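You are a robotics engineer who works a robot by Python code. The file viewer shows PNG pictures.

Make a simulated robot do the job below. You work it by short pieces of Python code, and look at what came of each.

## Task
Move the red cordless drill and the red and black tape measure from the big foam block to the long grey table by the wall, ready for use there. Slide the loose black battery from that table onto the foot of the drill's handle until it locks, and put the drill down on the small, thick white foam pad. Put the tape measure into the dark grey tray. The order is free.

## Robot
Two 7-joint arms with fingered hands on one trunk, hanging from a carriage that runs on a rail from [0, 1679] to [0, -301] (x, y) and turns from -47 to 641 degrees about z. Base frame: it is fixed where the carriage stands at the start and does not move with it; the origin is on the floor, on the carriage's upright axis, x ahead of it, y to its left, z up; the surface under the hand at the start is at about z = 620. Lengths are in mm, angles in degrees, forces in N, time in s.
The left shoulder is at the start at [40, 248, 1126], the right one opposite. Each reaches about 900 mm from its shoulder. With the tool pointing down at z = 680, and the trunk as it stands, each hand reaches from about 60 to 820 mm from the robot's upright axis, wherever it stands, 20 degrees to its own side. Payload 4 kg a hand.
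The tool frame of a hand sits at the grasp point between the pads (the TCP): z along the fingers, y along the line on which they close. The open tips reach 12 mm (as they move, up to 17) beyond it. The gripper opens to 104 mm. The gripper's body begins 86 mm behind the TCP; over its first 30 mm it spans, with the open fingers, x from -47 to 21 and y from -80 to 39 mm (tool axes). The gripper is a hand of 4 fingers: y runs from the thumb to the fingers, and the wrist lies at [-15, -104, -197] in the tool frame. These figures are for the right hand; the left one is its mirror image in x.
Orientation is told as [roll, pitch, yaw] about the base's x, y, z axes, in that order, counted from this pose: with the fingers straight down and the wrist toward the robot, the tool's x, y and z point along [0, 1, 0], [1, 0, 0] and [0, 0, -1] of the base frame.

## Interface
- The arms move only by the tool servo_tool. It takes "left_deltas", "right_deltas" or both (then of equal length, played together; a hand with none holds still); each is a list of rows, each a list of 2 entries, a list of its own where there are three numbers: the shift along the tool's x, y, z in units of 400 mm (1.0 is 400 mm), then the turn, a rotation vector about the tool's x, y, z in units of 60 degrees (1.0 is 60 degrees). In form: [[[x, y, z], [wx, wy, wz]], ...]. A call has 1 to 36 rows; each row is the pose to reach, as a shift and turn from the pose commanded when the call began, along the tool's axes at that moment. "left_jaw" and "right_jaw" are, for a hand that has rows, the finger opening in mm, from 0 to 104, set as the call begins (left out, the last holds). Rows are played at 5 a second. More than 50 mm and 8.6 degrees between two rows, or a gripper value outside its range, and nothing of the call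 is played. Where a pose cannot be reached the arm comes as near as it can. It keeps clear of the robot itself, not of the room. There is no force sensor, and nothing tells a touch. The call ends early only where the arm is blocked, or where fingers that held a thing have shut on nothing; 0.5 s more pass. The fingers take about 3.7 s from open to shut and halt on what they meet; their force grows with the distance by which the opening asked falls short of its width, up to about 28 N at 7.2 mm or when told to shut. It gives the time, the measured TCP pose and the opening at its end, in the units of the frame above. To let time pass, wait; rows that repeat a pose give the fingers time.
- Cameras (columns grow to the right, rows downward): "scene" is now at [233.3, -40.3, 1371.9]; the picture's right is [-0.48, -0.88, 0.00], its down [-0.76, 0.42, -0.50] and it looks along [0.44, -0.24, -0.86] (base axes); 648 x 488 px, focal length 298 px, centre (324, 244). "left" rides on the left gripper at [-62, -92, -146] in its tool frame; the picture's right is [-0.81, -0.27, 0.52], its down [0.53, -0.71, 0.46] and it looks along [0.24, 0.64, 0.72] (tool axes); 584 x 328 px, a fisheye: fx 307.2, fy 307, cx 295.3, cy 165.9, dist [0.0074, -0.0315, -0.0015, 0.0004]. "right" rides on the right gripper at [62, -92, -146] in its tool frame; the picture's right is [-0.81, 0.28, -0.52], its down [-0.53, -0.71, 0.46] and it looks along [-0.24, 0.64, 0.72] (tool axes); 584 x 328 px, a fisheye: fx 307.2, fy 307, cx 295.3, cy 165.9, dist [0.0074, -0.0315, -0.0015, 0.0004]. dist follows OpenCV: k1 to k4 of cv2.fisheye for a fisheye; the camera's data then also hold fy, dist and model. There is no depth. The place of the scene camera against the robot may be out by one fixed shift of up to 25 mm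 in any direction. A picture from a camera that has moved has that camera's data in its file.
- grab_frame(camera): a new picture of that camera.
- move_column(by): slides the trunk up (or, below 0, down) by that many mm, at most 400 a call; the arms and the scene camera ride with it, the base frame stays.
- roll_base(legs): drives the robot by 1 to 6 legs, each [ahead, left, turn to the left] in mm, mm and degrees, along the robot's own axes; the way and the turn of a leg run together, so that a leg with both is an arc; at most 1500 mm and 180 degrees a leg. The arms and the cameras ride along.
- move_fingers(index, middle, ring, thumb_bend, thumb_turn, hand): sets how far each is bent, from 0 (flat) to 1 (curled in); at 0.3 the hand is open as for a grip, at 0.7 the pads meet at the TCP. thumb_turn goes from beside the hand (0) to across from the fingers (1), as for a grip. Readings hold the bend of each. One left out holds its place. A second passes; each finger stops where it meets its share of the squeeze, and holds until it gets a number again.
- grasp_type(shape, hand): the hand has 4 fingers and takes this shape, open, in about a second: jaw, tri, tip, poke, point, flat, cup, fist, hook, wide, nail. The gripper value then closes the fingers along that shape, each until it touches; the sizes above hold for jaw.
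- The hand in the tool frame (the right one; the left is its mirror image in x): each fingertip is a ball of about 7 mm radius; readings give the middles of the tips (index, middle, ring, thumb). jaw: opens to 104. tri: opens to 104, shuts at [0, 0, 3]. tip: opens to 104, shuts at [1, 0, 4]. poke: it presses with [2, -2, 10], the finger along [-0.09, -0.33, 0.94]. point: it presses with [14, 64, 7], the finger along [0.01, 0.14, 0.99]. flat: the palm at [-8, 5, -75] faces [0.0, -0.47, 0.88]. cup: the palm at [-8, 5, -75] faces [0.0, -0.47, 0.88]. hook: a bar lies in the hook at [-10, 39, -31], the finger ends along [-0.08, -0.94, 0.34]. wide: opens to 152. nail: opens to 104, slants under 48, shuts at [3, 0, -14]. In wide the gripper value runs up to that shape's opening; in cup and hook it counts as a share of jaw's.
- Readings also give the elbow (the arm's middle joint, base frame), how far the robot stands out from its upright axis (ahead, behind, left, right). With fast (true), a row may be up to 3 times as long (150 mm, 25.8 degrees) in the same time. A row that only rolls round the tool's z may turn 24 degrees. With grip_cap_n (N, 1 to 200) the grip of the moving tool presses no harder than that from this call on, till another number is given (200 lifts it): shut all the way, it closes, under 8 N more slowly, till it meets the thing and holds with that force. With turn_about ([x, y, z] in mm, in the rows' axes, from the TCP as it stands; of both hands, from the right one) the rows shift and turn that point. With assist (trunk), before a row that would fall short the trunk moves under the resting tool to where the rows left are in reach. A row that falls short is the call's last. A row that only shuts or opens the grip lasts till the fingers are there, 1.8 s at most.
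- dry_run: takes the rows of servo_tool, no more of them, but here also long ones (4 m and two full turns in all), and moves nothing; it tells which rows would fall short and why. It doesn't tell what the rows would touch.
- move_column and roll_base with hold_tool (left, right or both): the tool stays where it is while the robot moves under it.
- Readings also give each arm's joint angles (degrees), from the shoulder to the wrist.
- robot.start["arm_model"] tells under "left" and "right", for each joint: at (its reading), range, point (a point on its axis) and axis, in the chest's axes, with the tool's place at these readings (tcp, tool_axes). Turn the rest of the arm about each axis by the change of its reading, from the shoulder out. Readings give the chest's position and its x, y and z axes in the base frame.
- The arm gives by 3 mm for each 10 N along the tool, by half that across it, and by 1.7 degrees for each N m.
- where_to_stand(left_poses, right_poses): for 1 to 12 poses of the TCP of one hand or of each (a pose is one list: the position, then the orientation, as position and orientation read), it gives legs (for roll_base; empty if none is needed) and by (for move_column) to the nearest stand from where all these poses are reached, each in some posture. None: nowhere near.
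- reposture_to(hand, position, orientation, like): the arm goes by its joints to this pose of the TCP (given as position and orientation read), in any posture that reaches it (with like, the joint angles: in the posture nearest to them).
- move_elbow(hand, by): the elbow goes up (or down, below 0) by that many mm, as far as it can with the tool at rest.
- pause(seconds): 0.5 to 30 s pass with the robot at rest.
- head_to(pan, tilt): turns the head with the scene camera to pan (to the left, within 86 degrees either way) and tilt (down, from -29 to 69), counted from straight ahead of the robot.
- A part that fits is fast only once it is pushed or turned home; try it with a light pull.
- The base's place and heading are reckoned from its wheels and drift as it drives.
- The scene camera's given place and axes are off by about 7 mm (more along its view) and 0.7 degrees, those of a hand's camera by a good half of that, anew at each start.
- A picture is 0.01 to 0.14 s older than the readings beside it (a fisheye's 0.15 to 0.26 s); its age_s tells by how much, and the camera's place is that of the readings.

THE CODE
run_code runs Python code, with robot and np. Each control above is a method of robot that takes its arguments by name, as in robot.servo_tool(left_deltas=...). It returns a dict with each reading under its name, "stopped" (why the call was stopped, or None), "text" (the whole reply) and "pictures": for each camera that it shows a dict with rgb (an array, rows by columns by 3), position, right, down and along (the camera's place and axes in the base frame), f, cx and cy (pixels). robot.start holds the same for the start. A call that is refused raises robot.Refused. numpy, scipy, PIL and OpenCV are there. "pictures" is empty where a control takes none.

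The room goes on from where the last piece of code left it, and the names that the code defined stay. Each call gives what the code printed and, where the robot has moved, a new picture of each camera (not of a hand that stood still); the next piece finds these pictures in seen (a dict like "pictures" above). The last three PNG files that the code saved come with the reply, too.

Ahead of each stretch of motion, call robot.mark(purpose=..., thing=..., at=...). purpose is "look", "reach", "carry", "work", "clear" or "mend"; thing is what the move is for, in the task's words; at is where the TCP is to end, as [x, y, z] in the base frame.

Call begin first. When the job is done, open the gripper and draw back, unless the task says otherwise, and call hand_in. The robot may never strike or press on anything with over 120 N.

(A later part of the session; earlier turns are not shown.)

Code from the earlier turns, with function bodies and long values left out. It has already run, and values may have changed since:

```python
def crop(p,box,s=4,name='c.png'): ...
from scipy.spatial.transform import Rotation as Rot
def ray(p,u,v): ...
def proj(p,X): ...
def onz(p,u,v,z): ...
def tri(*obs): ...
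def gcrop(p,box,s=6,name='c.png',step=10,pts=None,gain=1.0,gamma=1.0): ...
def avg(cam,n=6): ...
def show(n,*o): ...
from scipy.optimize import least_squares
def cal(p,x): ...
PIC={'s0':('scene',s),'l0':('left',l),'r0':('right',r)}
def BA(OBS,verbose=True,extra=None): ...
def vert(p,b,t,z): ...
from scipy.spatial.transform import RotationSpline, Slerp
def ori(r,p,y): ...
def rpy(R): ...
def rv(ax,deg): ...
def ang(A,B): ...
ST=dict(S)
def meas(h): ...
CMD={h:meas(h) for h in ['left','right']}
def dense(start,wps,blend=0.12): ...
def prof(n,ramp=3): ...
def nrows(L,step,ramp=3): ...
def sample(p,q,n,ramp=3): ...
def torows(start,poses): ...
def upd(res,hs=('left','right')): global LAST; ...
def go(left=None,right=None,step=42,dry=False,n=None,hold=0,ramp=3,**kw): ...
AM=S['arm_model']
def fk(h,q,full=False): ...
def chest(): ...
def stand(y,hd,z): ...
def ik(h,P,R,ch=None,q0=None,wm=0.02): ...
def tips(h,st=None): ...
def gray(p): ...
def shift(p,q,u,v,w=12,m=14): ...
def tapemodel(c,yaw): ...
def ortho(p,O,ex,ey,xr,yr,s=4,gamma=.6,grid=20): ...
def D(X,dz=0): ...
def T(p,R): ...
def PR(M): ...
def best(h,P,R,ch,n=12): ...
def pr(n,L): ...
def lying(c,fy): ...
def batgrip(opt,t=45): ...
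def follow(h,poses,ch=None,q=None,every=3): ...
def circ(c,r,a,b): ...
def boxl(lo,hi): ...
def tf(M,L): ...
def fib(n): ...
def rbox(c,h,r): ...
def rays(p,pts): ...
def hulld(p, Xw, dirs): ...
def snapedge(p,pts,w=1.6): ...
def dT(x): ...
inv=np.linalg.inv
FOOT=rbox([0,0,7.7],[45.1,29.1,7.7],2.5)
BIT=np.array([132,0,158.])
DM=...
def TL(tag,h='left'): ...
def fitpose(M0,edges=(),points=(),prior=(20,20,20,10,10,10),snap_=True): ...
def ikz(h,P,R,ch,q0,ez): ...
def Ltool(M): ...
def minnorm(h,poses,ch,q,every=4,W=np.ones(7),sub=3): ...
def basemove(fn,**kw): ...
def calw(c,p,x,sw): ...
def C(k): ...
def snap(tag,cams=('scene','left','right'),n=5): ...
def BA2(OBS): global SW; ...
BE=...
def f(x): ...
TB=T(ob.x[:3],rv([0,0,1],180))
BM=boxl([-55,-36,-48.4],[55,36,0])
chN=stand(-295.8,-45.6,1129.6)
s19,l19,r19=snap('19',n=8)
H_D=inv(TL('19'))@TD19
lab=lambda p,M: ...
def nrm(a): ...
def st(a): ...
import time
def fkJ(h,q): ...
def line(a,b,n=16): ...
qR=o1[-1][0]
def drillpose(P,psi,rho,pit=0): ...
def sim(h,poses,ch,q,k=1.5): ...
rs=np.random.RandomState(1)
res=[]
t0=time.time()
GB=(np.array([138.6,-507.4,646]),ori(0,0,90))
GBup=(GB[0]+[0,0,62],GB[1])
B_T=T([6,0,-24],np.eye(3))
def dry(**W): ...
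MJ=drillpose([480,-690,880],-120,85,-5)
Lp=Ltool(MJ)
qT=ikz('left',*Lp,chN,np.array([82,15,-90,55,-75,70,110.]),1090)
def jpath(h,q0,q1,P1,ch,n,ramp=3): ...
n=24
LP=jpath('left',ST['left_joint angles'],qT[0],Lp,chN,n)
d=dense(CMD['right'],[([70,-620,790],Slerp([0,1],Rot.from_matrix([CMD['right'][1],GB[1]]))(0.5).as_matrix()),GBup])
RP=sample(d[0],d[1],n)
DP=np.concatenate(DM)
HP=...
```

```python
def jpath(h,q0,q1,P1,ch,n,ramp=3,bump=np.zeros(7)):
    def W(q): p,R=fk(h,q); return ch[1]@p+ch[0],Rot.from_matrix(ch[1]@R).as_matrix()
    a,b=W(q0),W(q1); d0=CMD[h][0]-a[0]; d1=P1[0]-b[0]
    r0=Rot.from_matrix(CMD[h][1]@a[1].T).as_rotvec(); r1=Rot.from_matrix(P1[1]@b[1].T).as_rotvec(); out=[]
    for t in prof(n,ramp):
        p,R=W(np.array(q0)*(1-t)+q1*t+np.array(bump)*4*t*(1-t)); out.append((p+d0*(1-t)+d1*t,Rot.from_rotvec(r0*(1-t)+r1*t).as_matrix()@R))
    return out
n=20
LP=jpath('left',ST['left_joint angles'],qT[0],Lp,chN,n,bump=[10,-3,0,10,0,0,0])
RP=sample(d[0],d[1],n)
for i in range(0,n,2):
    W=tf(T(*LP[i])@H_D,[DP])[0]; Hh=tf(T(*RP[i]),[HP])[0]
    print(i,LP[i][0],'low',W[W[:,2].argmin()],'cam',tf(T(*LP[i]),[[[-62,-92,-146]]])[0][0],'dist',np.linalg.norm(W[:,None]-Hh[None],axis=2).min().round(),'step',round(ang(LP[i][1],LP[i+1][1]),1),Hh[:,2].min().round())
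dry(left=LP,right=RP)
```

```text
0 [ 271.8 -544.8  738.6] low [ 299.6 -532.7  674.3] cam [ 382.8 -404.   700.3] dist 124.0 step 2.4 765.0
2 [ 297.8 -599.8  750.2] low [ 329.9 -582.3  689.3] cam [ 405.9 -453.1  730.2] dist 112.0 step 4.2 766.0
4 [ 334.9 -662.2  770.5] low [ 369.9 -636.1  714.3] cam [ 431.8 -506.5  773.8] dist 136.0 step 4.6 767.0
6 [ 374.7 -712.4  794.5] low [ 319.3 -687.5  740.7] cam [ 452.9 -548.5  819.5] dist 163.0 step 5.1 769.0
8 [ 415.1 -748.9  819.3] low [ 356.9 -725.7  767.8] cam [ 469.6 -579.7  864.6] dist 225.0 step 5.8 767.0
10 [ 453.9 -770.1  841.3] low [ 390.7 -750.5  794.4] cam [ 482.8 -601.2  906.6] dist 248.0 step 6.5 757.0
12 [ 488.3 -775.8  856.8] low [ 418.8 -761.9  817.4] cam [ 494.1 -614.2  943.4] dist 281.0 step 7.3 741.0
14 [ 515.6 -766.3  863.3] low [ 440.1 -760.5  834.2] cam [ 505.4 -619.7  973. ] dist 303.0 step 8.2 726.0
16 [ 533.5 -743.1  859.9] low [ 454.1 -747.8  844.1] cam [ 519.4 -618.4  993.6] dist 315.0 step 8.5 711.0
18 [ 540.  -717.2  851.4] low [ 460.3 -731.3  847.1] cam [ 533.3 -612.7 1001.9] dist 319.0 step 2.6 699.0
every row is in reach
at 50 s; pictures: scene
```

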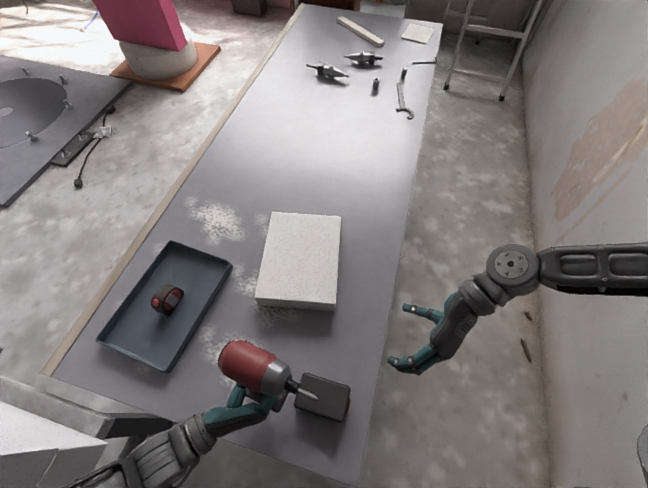

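```python
def play(left=None,right=None,**kw):
    W={h:w for h,w in (('left',left),('right',right)) if w is not None}
    a={h+'_deltas':torows(CMD[h],w) for h,w in W.items()}
    t=robot.dry_run(**a)['text']
    if 'every row' not in t: print(t); return None
    res=robot.servo_tool(**a,**kw)
    for h in W: CMD[h]=W[h][-1]
    upd(res,list(W))
    if res['stopped']:
        print(res['text'])
        for h in W: CMD[h]=meas(h)
    return res
n=24
LP=jpath('left',ST['left_joint angles'],qT[0],Lp,chN,n,bump=[10,-2,0,11,0,0,0]); RP=sample(d[0],d[1],n)
robot.mark(purpose='reach',thing='loose black battery',at=GB[0].round().tolist())
play(left=LP,right=RP,right_jaw=100)
s21,l21,r21=snap('21'); print(ST['left_fingertips'],shift(l19,l21,185,280,18,20))
gcrop(r21,(150,100,420,328),5,'a.png',gamma=.6,pts=tf(TB,BM)+[[t-[0,0,62]] for t in tips('right')])
gcrop(s21,(40,160,240,320),6,'b.png',gamma=.6,pts=tf(TL('21')@H_D,DM))
```

```text
t 55.6 stopped None chest [0.2, -295.8, 1129.7] [-1.4, -294.8, -45.6]
left [539.2, -711.6, 849.3] [9.7, 16.1, -146.9] open 7.8 bend [0.73, 0.76, 0.72, 0.7, 1.0] q [89.5, 16.4, -101.6, 50.6, -64.9, 65.8, 102.6] elbow [474.9, -333.1, 1122.0] err [-1.3  0.5 -0.2] 0.43
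right [140.5, -509.4, 707.6] [-0.2, 0.2, 90.1] open 97.6 bend [0.32, 0.31, 0.31, 0.33, 0.98] q [43.2, 42.1, -79.8, 119.4, 83.0, -70.4, -67.4] elbow [-158.3, -764.7, 944.2] err [ 1.9 -2.  -0.4] 0.3
[[-5.6, 3.8, -4.1], [9.4, -4.5, -6.6], [27.8, 5.7, -5.2], [0.4, -16.5, 6.4]] [-15.2, -8.4, 0.61]
at 56 s; pictures: scene, right, left, a.png, b.png
```

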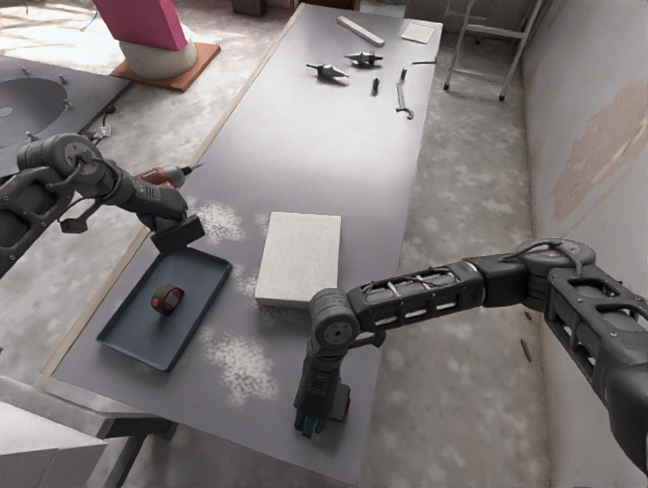

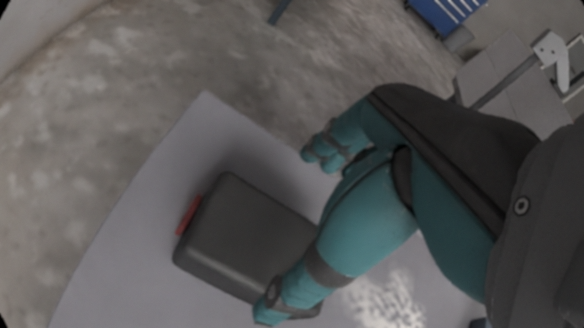

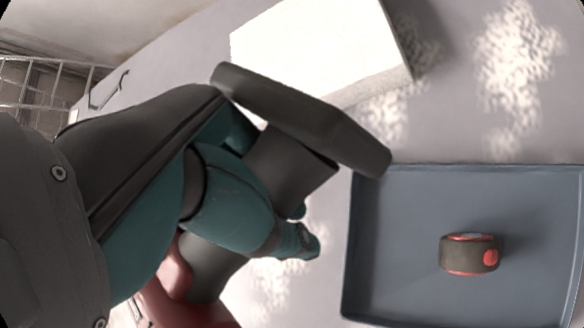

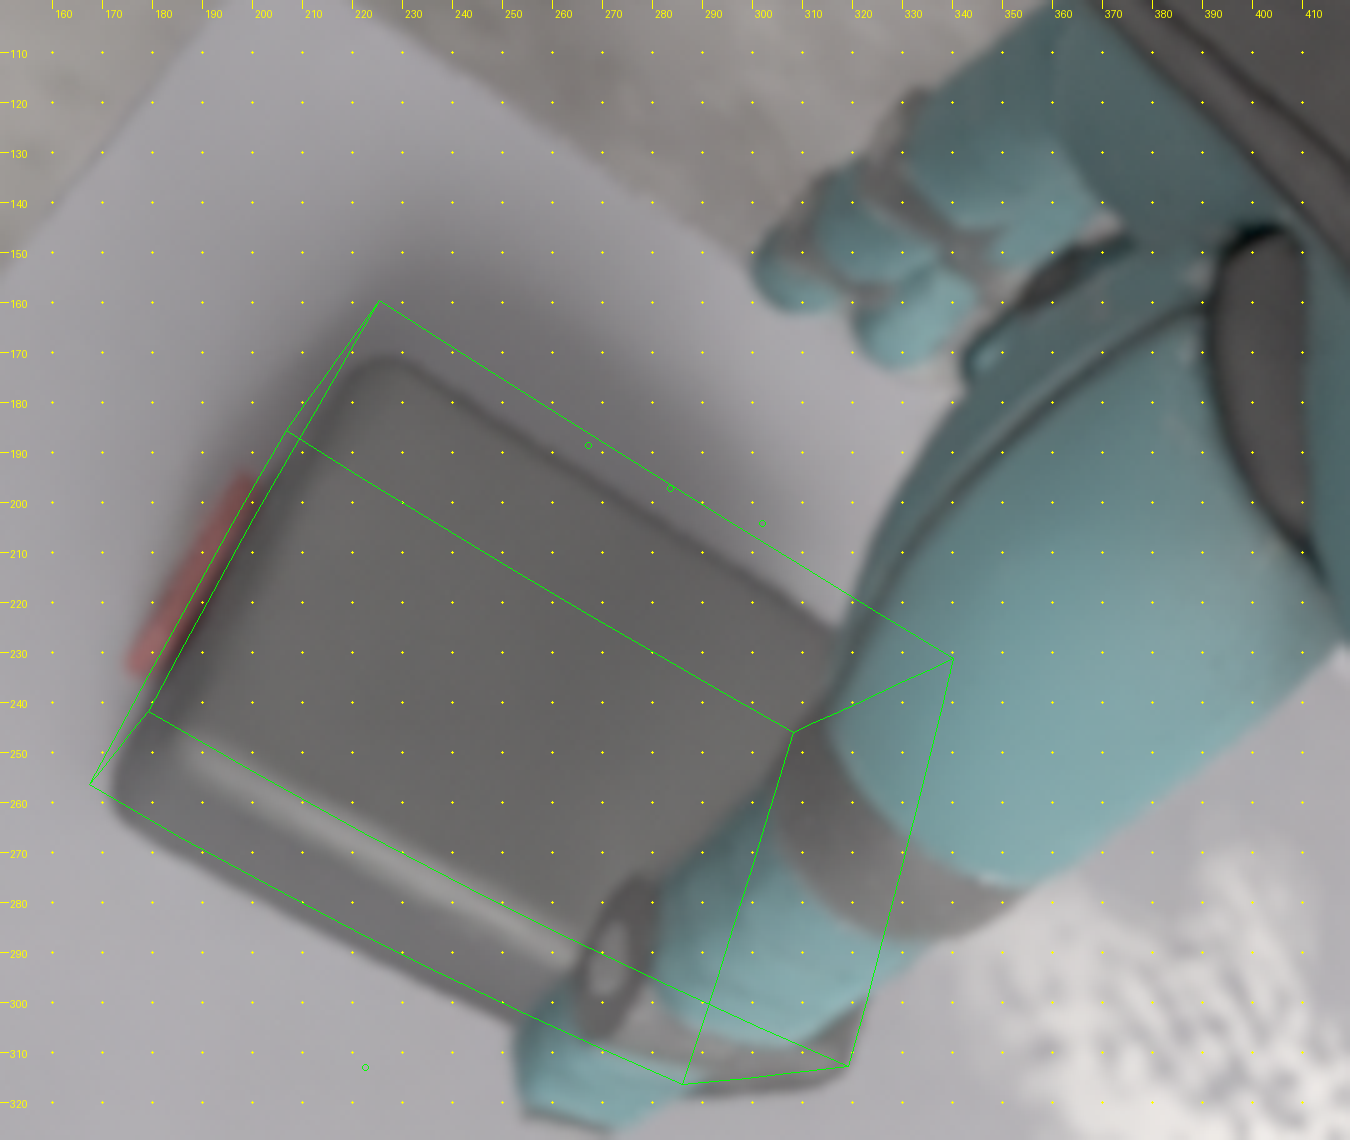

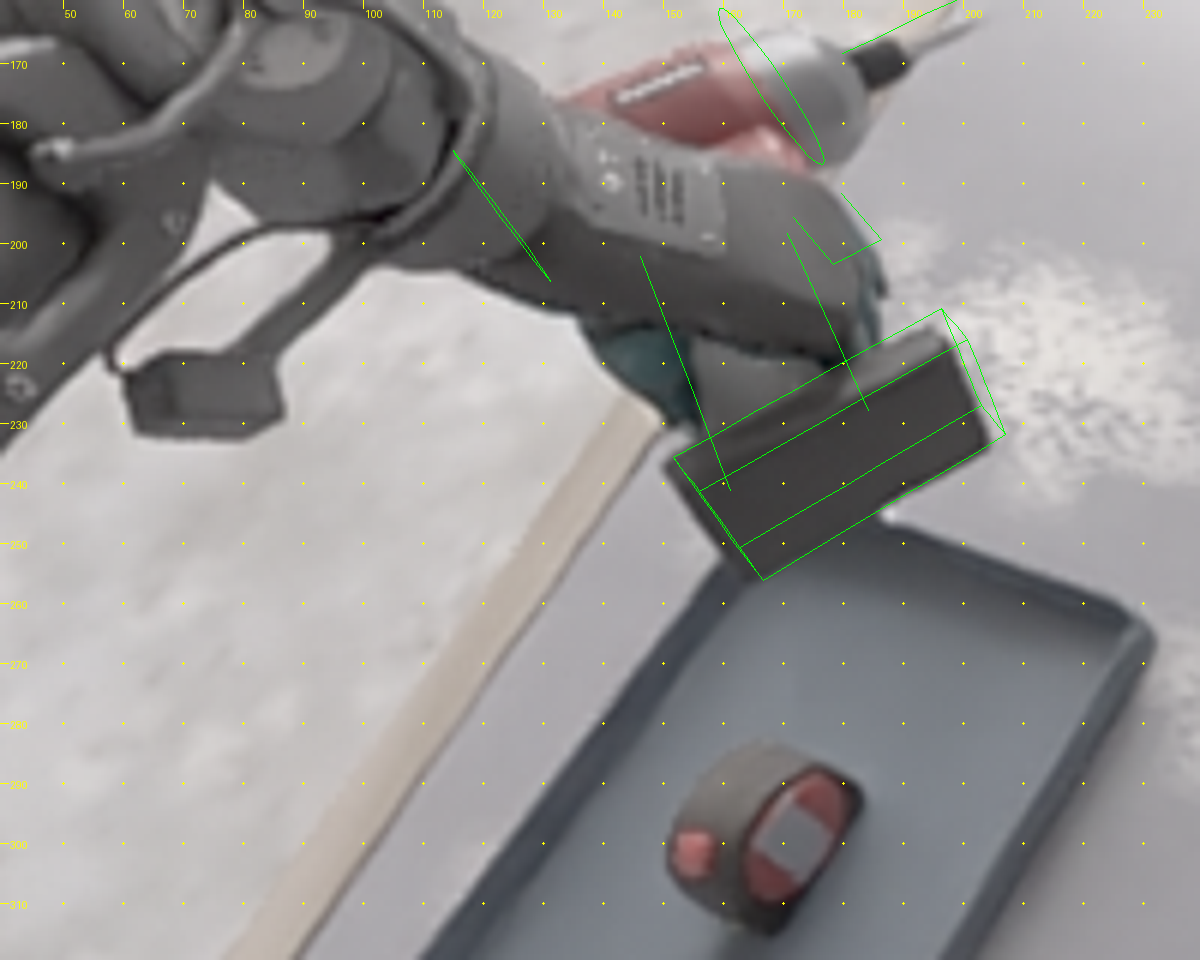

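```python
BE['r21']=[(226,170.5),(240,176.5),(265,193),(290,208),(312,223),(213,179),(206,188),(173.5,247),(172,259),(180,268),(205,282),(230,294),(248,303),(300,318.5),(314,316.5)]
BE['r19']=[(202.5,165),(210,181),(220,199),(229,214),(240,219),(257,220.5),(265,208),(274,187),(268,163),(258,137),(250,129),(238,129)]
BE['l19']=[(230,7),(220,17),(214,26),(225,37),(240,51),(255,65),(325,82),(338,69),(346.5,56),(340,44),(325,22),(312,5)]
BD={k:rays(C(k),snapedge(PIC[k][1],v)) for k,v in BE.items()}
def f(x):
    M=T(x[:3],rv([0,0,1],x[3])); B=tf(M,[rbox([0,0,-x[6]],x[4:7],x[7])])[0]
    return np.concatenate([hulld(C(k),B+x[8+3*i:11+3*i],BD[k]) for i,k in enumerate(BD)]+[[(x[7]-4)/2],x[8:]/1.5])
ob=least_squares(f,[145,-510,668,180,55,35,23,4]+[0.01]*15,loss='soft_l1'); print(np.round(ob.x[:8],1).tolist(),dict(zip(BD,ob.x[8:].reshape(-1,3))),np.std(ob.fun))
yb=ob.x[1]+ob.x[8+3*list(BD).index('r21')+1]; print(yb)
go(right=[([138.6,yb,647],GB[1])],step=22)
s22,r22=snap('22',('scene','right'))
```

```text
[144.0, -509.4, 673.6, 180.1, 55.4, 36.2, 26.1, 8.8] {'r17': array([-0.7, -0.2, -1.7]), 's17': array([-0.1,  1.9,  0. ]), 'r21': array([ 1.8, -3.2,  0.7]), 'r19': array([ 0.7, -0.5, -0. ]), 'l19': array([-1.5,  1. ,  0.5])} 0.537745130441814
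-512.608543771416
t 56.8 stopped None chest [0.1, -295.6, 1129.7] [-1.4, -294.8, -45.6]
right [138.0, -513.9, 646.6] [-0.2, 0.1, 90.2] open 97.6 bend [0.32, 0.31, 0.31, 0.33, 0.98] q [39.2, 40.3, -82.1, 111.2, 80.6, -66.5, -74.3] elbow [-159.5, -751.8, 922.0] err [-0.6 -1.3 -0.4] 0.3
at 57 s; pictures: scene, right
```

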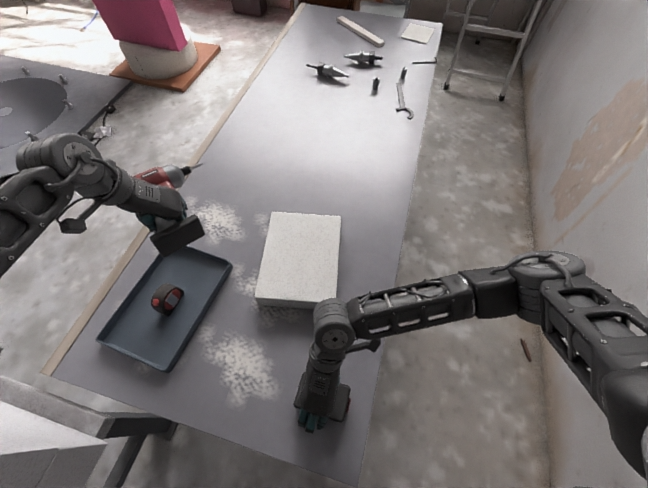

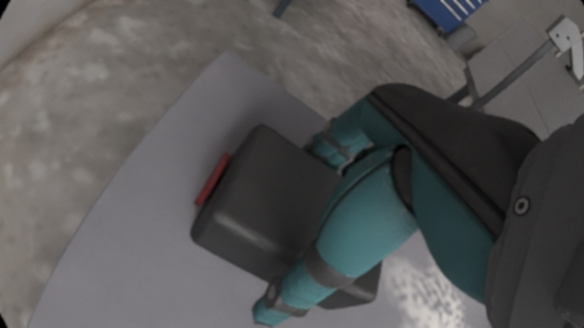

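```python
go(right=[CMD['right']],n=1,right_jaw=0)
print(ST['right_fingertips'])
r23,=snap('23',('right',))
BAT=rbox([0,0,-26],[55.4,36.2,26],8.5); BM=boxl([-55.4,-36.2,-52],[55.4,36.2,0])
gcrop(r23,(170,100,420,328),5,'a.png',gamma=.6,pts=tf(TL('23','right')@inv(T([6,0,-25],np.eye(3))),BM))
```

```text
t 58.9 stopped None chest [0.0, -295.5, 1129.7] [-1.4, -294.8, -45.6]
right [139.0, -513.5, 649.0] [0.0, 0.1, 90.3] open 72.6 bend [0.36, 0.45, 0.43, 0.47, 0.99] q [39.3, 40.2, -82.0, 111.2, 80.8, -66.7, -74.1] elbow [-159.5, -751.8, 922.0] err [ 0.4 -0.9  2. ] 0.32
[[5.7, 48.1, 6.4], [-11.3, 40.0, 4.3], [-27.7, 42.0, 0.2], [-0.1, -40.5, 3.3]]
at 59 s; pictures: scene, right, a.png
```

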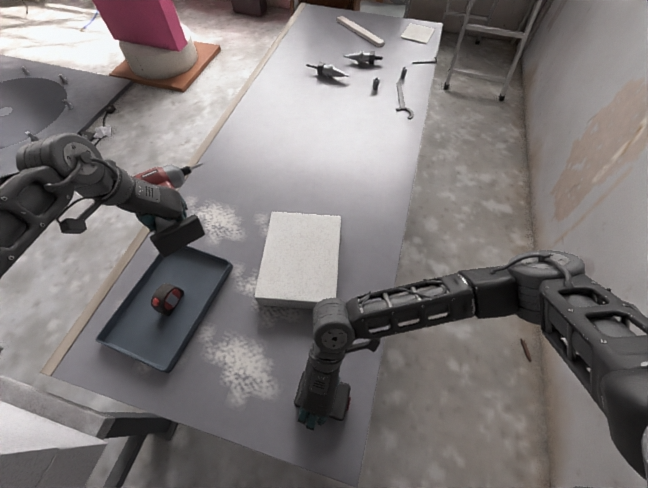

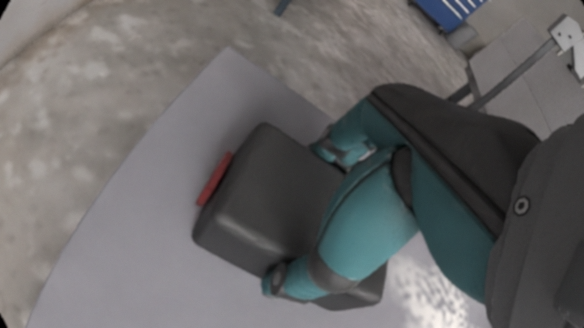

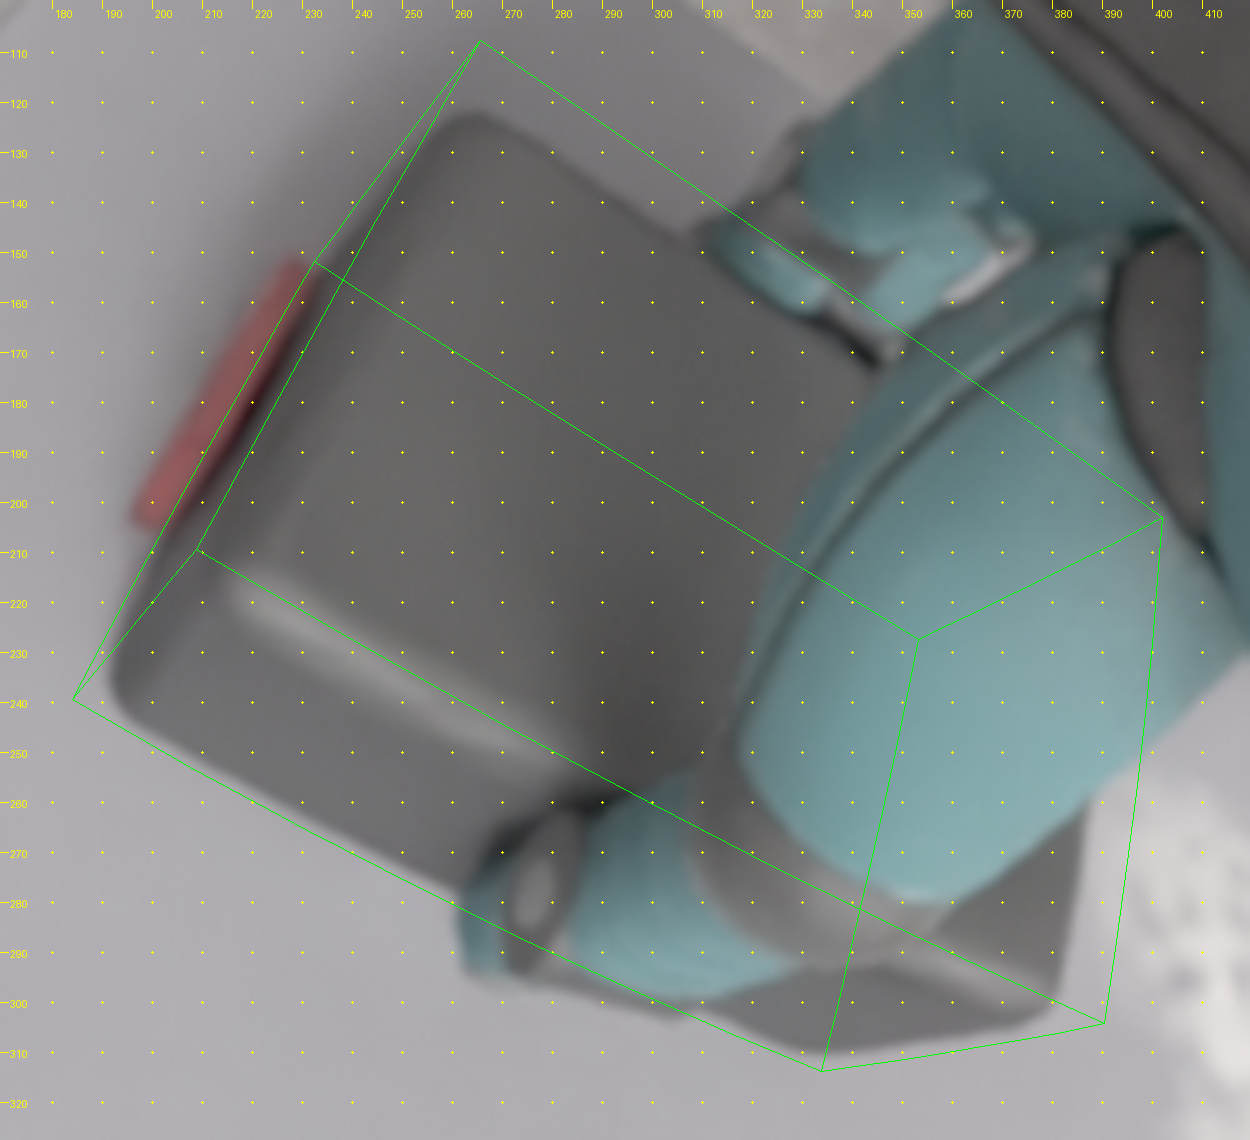

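```python
TD=TL('21')@H_D; B_T=T([6,0,-25],np.eye(3))
A=PR(TD@T([112,0,-28],np.eye(3))@B_T); print(A[0])
d=dense(CMD['right'],[(CMD['right'][0]+[0,-5,95],GB[1]),A]); n=nrows(d[2],36); RP=sample(d[0],d[1],n)
for i in range(0,n,2):
    W=tf(T(*RP[i])@inv(B_T),[BAT])[0]; print(i,W[W[:,2].argmin()],np.linalg.norm(W[:,None]-tf(TD,[DP])[0][None],axis=2).min().round())
robot.mark(purpose='carry',thing='loose black battery',at=A[0].round().tolist())
play(right=RP)
s24,l24,r24=snap('24',n=8); print(ST['right_fingertips'])
TBm=TL('24','right')@inv(B_T); TD=TL('24')@H_D
gcrop(r24,(170,80,480,328),4,'a.png',gamma=.55,pts=tf(TBm,BM)+tf(TD,DM))
gcrop(s24,(120,150,320,310),6,'b.png',gamma=.55,pts=tf(TBm,BM)+tf(TD,DM))
gcrop(l24,(150,0,420,200),5,'c.png',gamma=.45,pts=tf(TBm,BM)+tf(TD,DM))
```

```text
[ 374.2 -764.2  865. ]
0 [ 191.5 -540.8  631.2] 361.0
2 [  97.7 -488.2  683.8] 338.0
4 [ 111.3 -507.3  719.8] 307.0
6 [ 138.5 -541.4  726.1] 271.0
8 [ 166.8 -578.2  733.7] 231.0
10 [ 197.3 -614.4  743.1] 193.0
12 [ 227.9 -652.7  754.4] 158.0
14 [ 260.7 -690.6  767.9] 127.0
16 [ 290.7 -723.8  782.7] 97.0
18 [ 324.9 -759.   799.7] 69.0
20 [ 327.  -773.8  817.7] 44.0
22 [ 341.5 -788.4  823.8] 34.0
t 64.6 stopped None chest [-0.1, -295.4, 1129.1] [-1.4, -294.8, -45.6]
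right [375.3, -765.8, 865.6] [-131.1, 82.8, 18.4] open 63.9 bend [0.39, 0.42, 0.42, 0.52, 1.0] q [66.6, 40.6, -92.7, 113.4, 8.9, -57.0, -94.4] elbow [-111.2, -804.1, 1023.8] err [ 1.1 -1.6  0.6] 0.19
[[5.5, 45.7, 5.6], [-11.6, 44.1, 3.6], [-27.2, 44.2, -0.1], [0.3, -37.0, 3.6]]
at 65 s; pictures: scene, right, a.png, b.png, c.png
```

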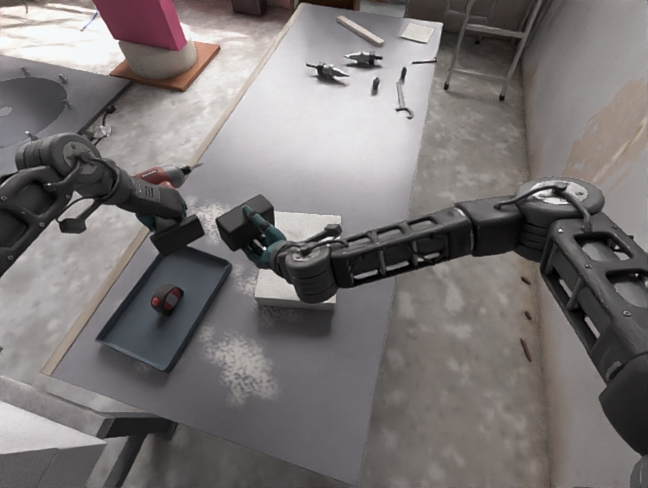

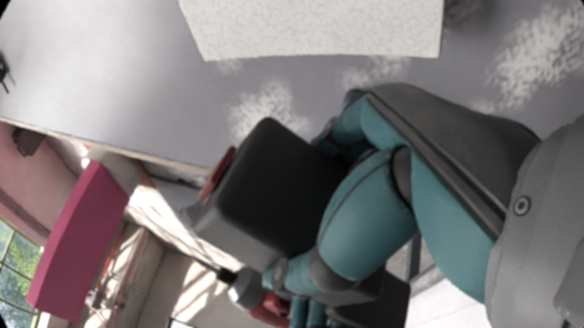

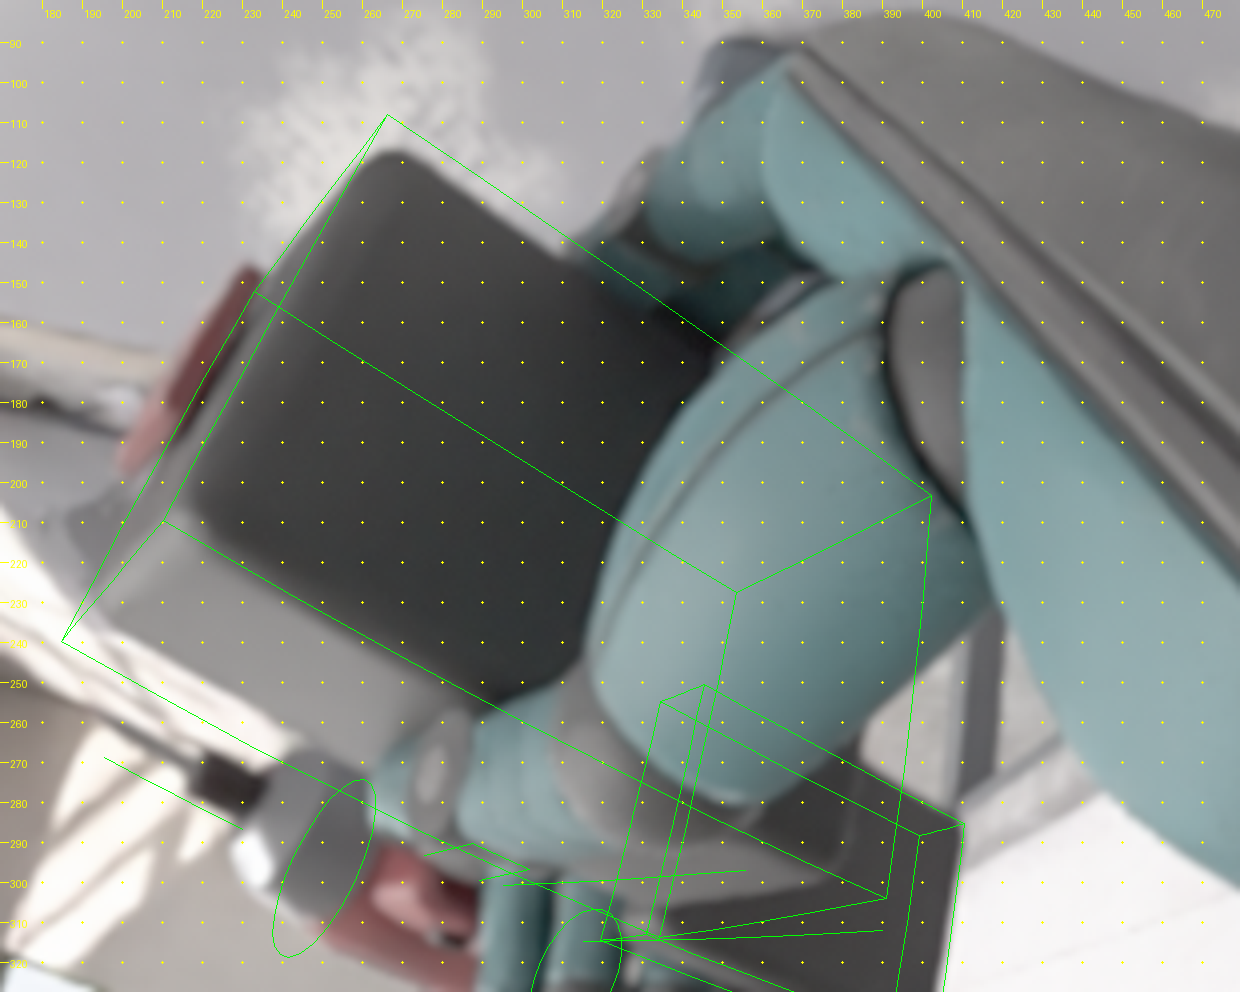

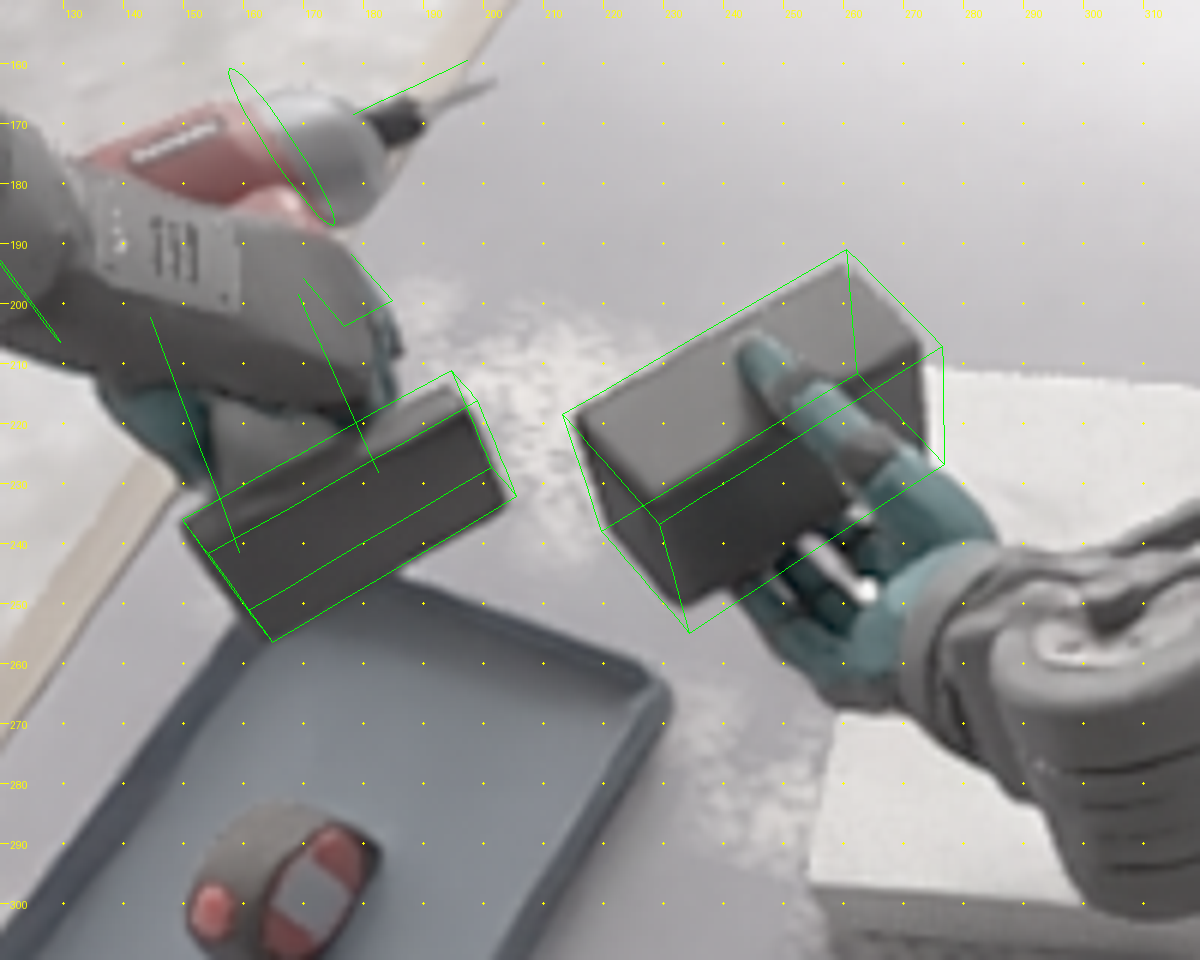

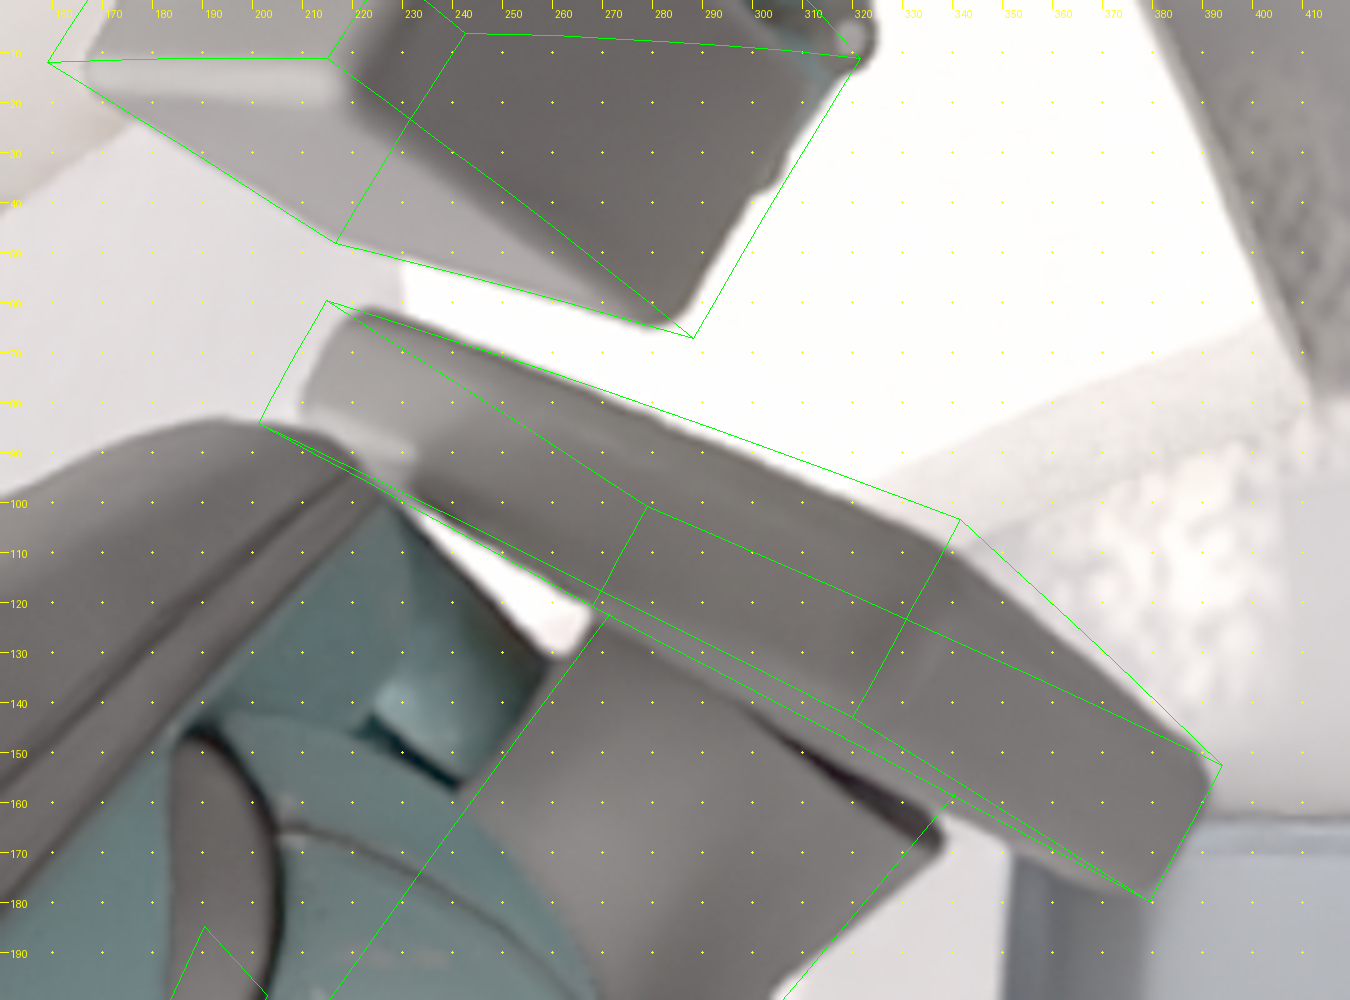

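```python
def fit2(TDi,TBi,DE,DPt,BEg,pd=(8,8,8,5,5,5),pb=(8,8,8,5,5,5),verbose=True):
    keys=sorted({k for k,_ in DE}|{k for k,_ in BEg}|{k for k,_,_ in DPt}); P={k:C(k) for k in keys}
    E1=[(k,rays(P[k],snapedge(PIC[k][1],v))) for k,v in DE]; E2=[(k,rays(P[k],snapedge(PIC[k][1],v))) for k,v in BEg]
    def f(x):
        Md=TDi@dT(x[:6]); Mb=TBi@dT(x[6:12]); off={k:x[12+3*i:15+3*i] for i,k in enumerate(keys)}
        F=tf(Md,[FOOT])[0]; B=tf(Mb,[BAT])[0]
        res=[x[:6]/np.array(pd),x[6:12]/np.array(pb),x[12:]/1.2]
        res+=[hulld(P[k],F+off[k],d) for k,d in E1]+[hulld(P[k],B+off[k],d) for k,d in E2]
        res+=[proj(P[k],tf(Md,[[X_]])[0]+off[k])[0]-uv for k,X_,uv in DPt]
        return np.concatenate(res)
    o=least_squares(f,np.zeros(12+3*len(keys))+1e-3,loss='soft_l1',jac='3-point')
    Md=TDi@dT(o.x[:6]); Mb=TBi@dT(o.x[6:12]); rel=inv(Md)@Mb
    if verbose: print('dD',o.x[:6],'dB',o.x[6:12],'cam',o.x[12:],'\nres',o.fun[len(o.x):])
    print('battery in foot frame',rel[:3,3],np.degrees(Rot.from_matrix(rel[:3,:3]).as_rotvec()))
    return Md,Mb
FOOT=rbox([0,0,7.8],[45.5,29.5,7.8],4)
CH=np.array([95,0,158.]); LBL=np.array([22.2,-31,158])
DE=[('l24',[(210,76),(215,66),(223,61),(240,67),(262,76),(290,88),(320,101),(340,110.5),(360,126),(380,143),(391.5,156),(387,170),(345,165),(362,174),(240,106),(260,116.5)]),
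    ('s24',[(150.5,236),(155,244),(159,250),(176,249.5),(190,242),(202,235.5),(204,232),(201,224),(197.5,216),(189,216),(194,213.5)]),
    ('r24',[(390,273.5),(400,279),(410,288),(408,302),(404,322)])]
BEg=[('l24',[(169,4),(166.5,13),(175,22),(195,34),(212,44),(240,54),(262,60),(280,65),(288,59),(294,49),(309,26)]),
     ('s24',[(215,219),(217.5,229),(221,237),(227,245),(233,250.5),(238,249),(225,212),(240,203),(253,196),(260,193.5),(266,199),(272.5,206),(274,216),(274,222)]),
     ('r24',[(268,116.5),(280,123),(300,138),(255,125),(244,139),(205,238),(222,250),(238,260),(384.5,266)])]
DPt=[('s24',BIT,(202,163)),('s24',CH,(185,169)),('r24',CH,(226,275)),('s24',LBL,(148.7,173))]
TD,TBm=fit2(TD,TBm,DE,DPt,BEg)
gcrop(r24,(170,80,480,328),4,'a.png',gamma=.55,pts=tf(TBm,BM)+tf(TD,DM))
gcrop(s24,(120,150,320,310),6,'b.png',gamma=.55,pts=tf(TBm,BM)+tf(TD,DM))
gcrop(l24,(100,0,420,328),4,'c.png',gamma=.45,pts=tf(TBm,BM)+tf(TD,DM+[[LBL]]))
```

```text
dD [-2.   0.9 -0.7 -1.5  2.3  1.2] dB [ 0.9  3.1  2.8 -1.8  1.3  0.4] cam [-0.4 -0.4  0.5  0.   0.2 -0.9  0.5  0.2  0.2] 
res [-0.1  0.2  0.2  0.8  0.8  0.6  0.7  0.7  0.2  0.1 -1.4 -0.4  2.9  3.2
  2.7  2.9  0.1  0.5  0.2  1.   0.2  0.3 -0.1 -0.2 -0.3  0.4  0.1  1.1
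  1.   0.   0.2  0.2 -1.  -0.2 -0.4 -0.2  0.  -0.2 -0.7 -0.1  0.1  0.
  2.  -0.1 -0.2 -0.3 -0.3 -0.4 -0.5  0.  -0.1 -0.   0.3  0.5 -0.1 -0.5
 -0.5  0.6 -0.4 -0.5 -0.2  0.1 -0.6  0.2  1.3 -0.4 -0.9 -0.2  1.   0.3
 -2.3  0.4  0.1 -0.5]
battery in foot frame [119.6  -0.9 -18.3] [-0.2 -0.9 -0.7]
at 65 s; pictures: a.png, b.png, c.png
```

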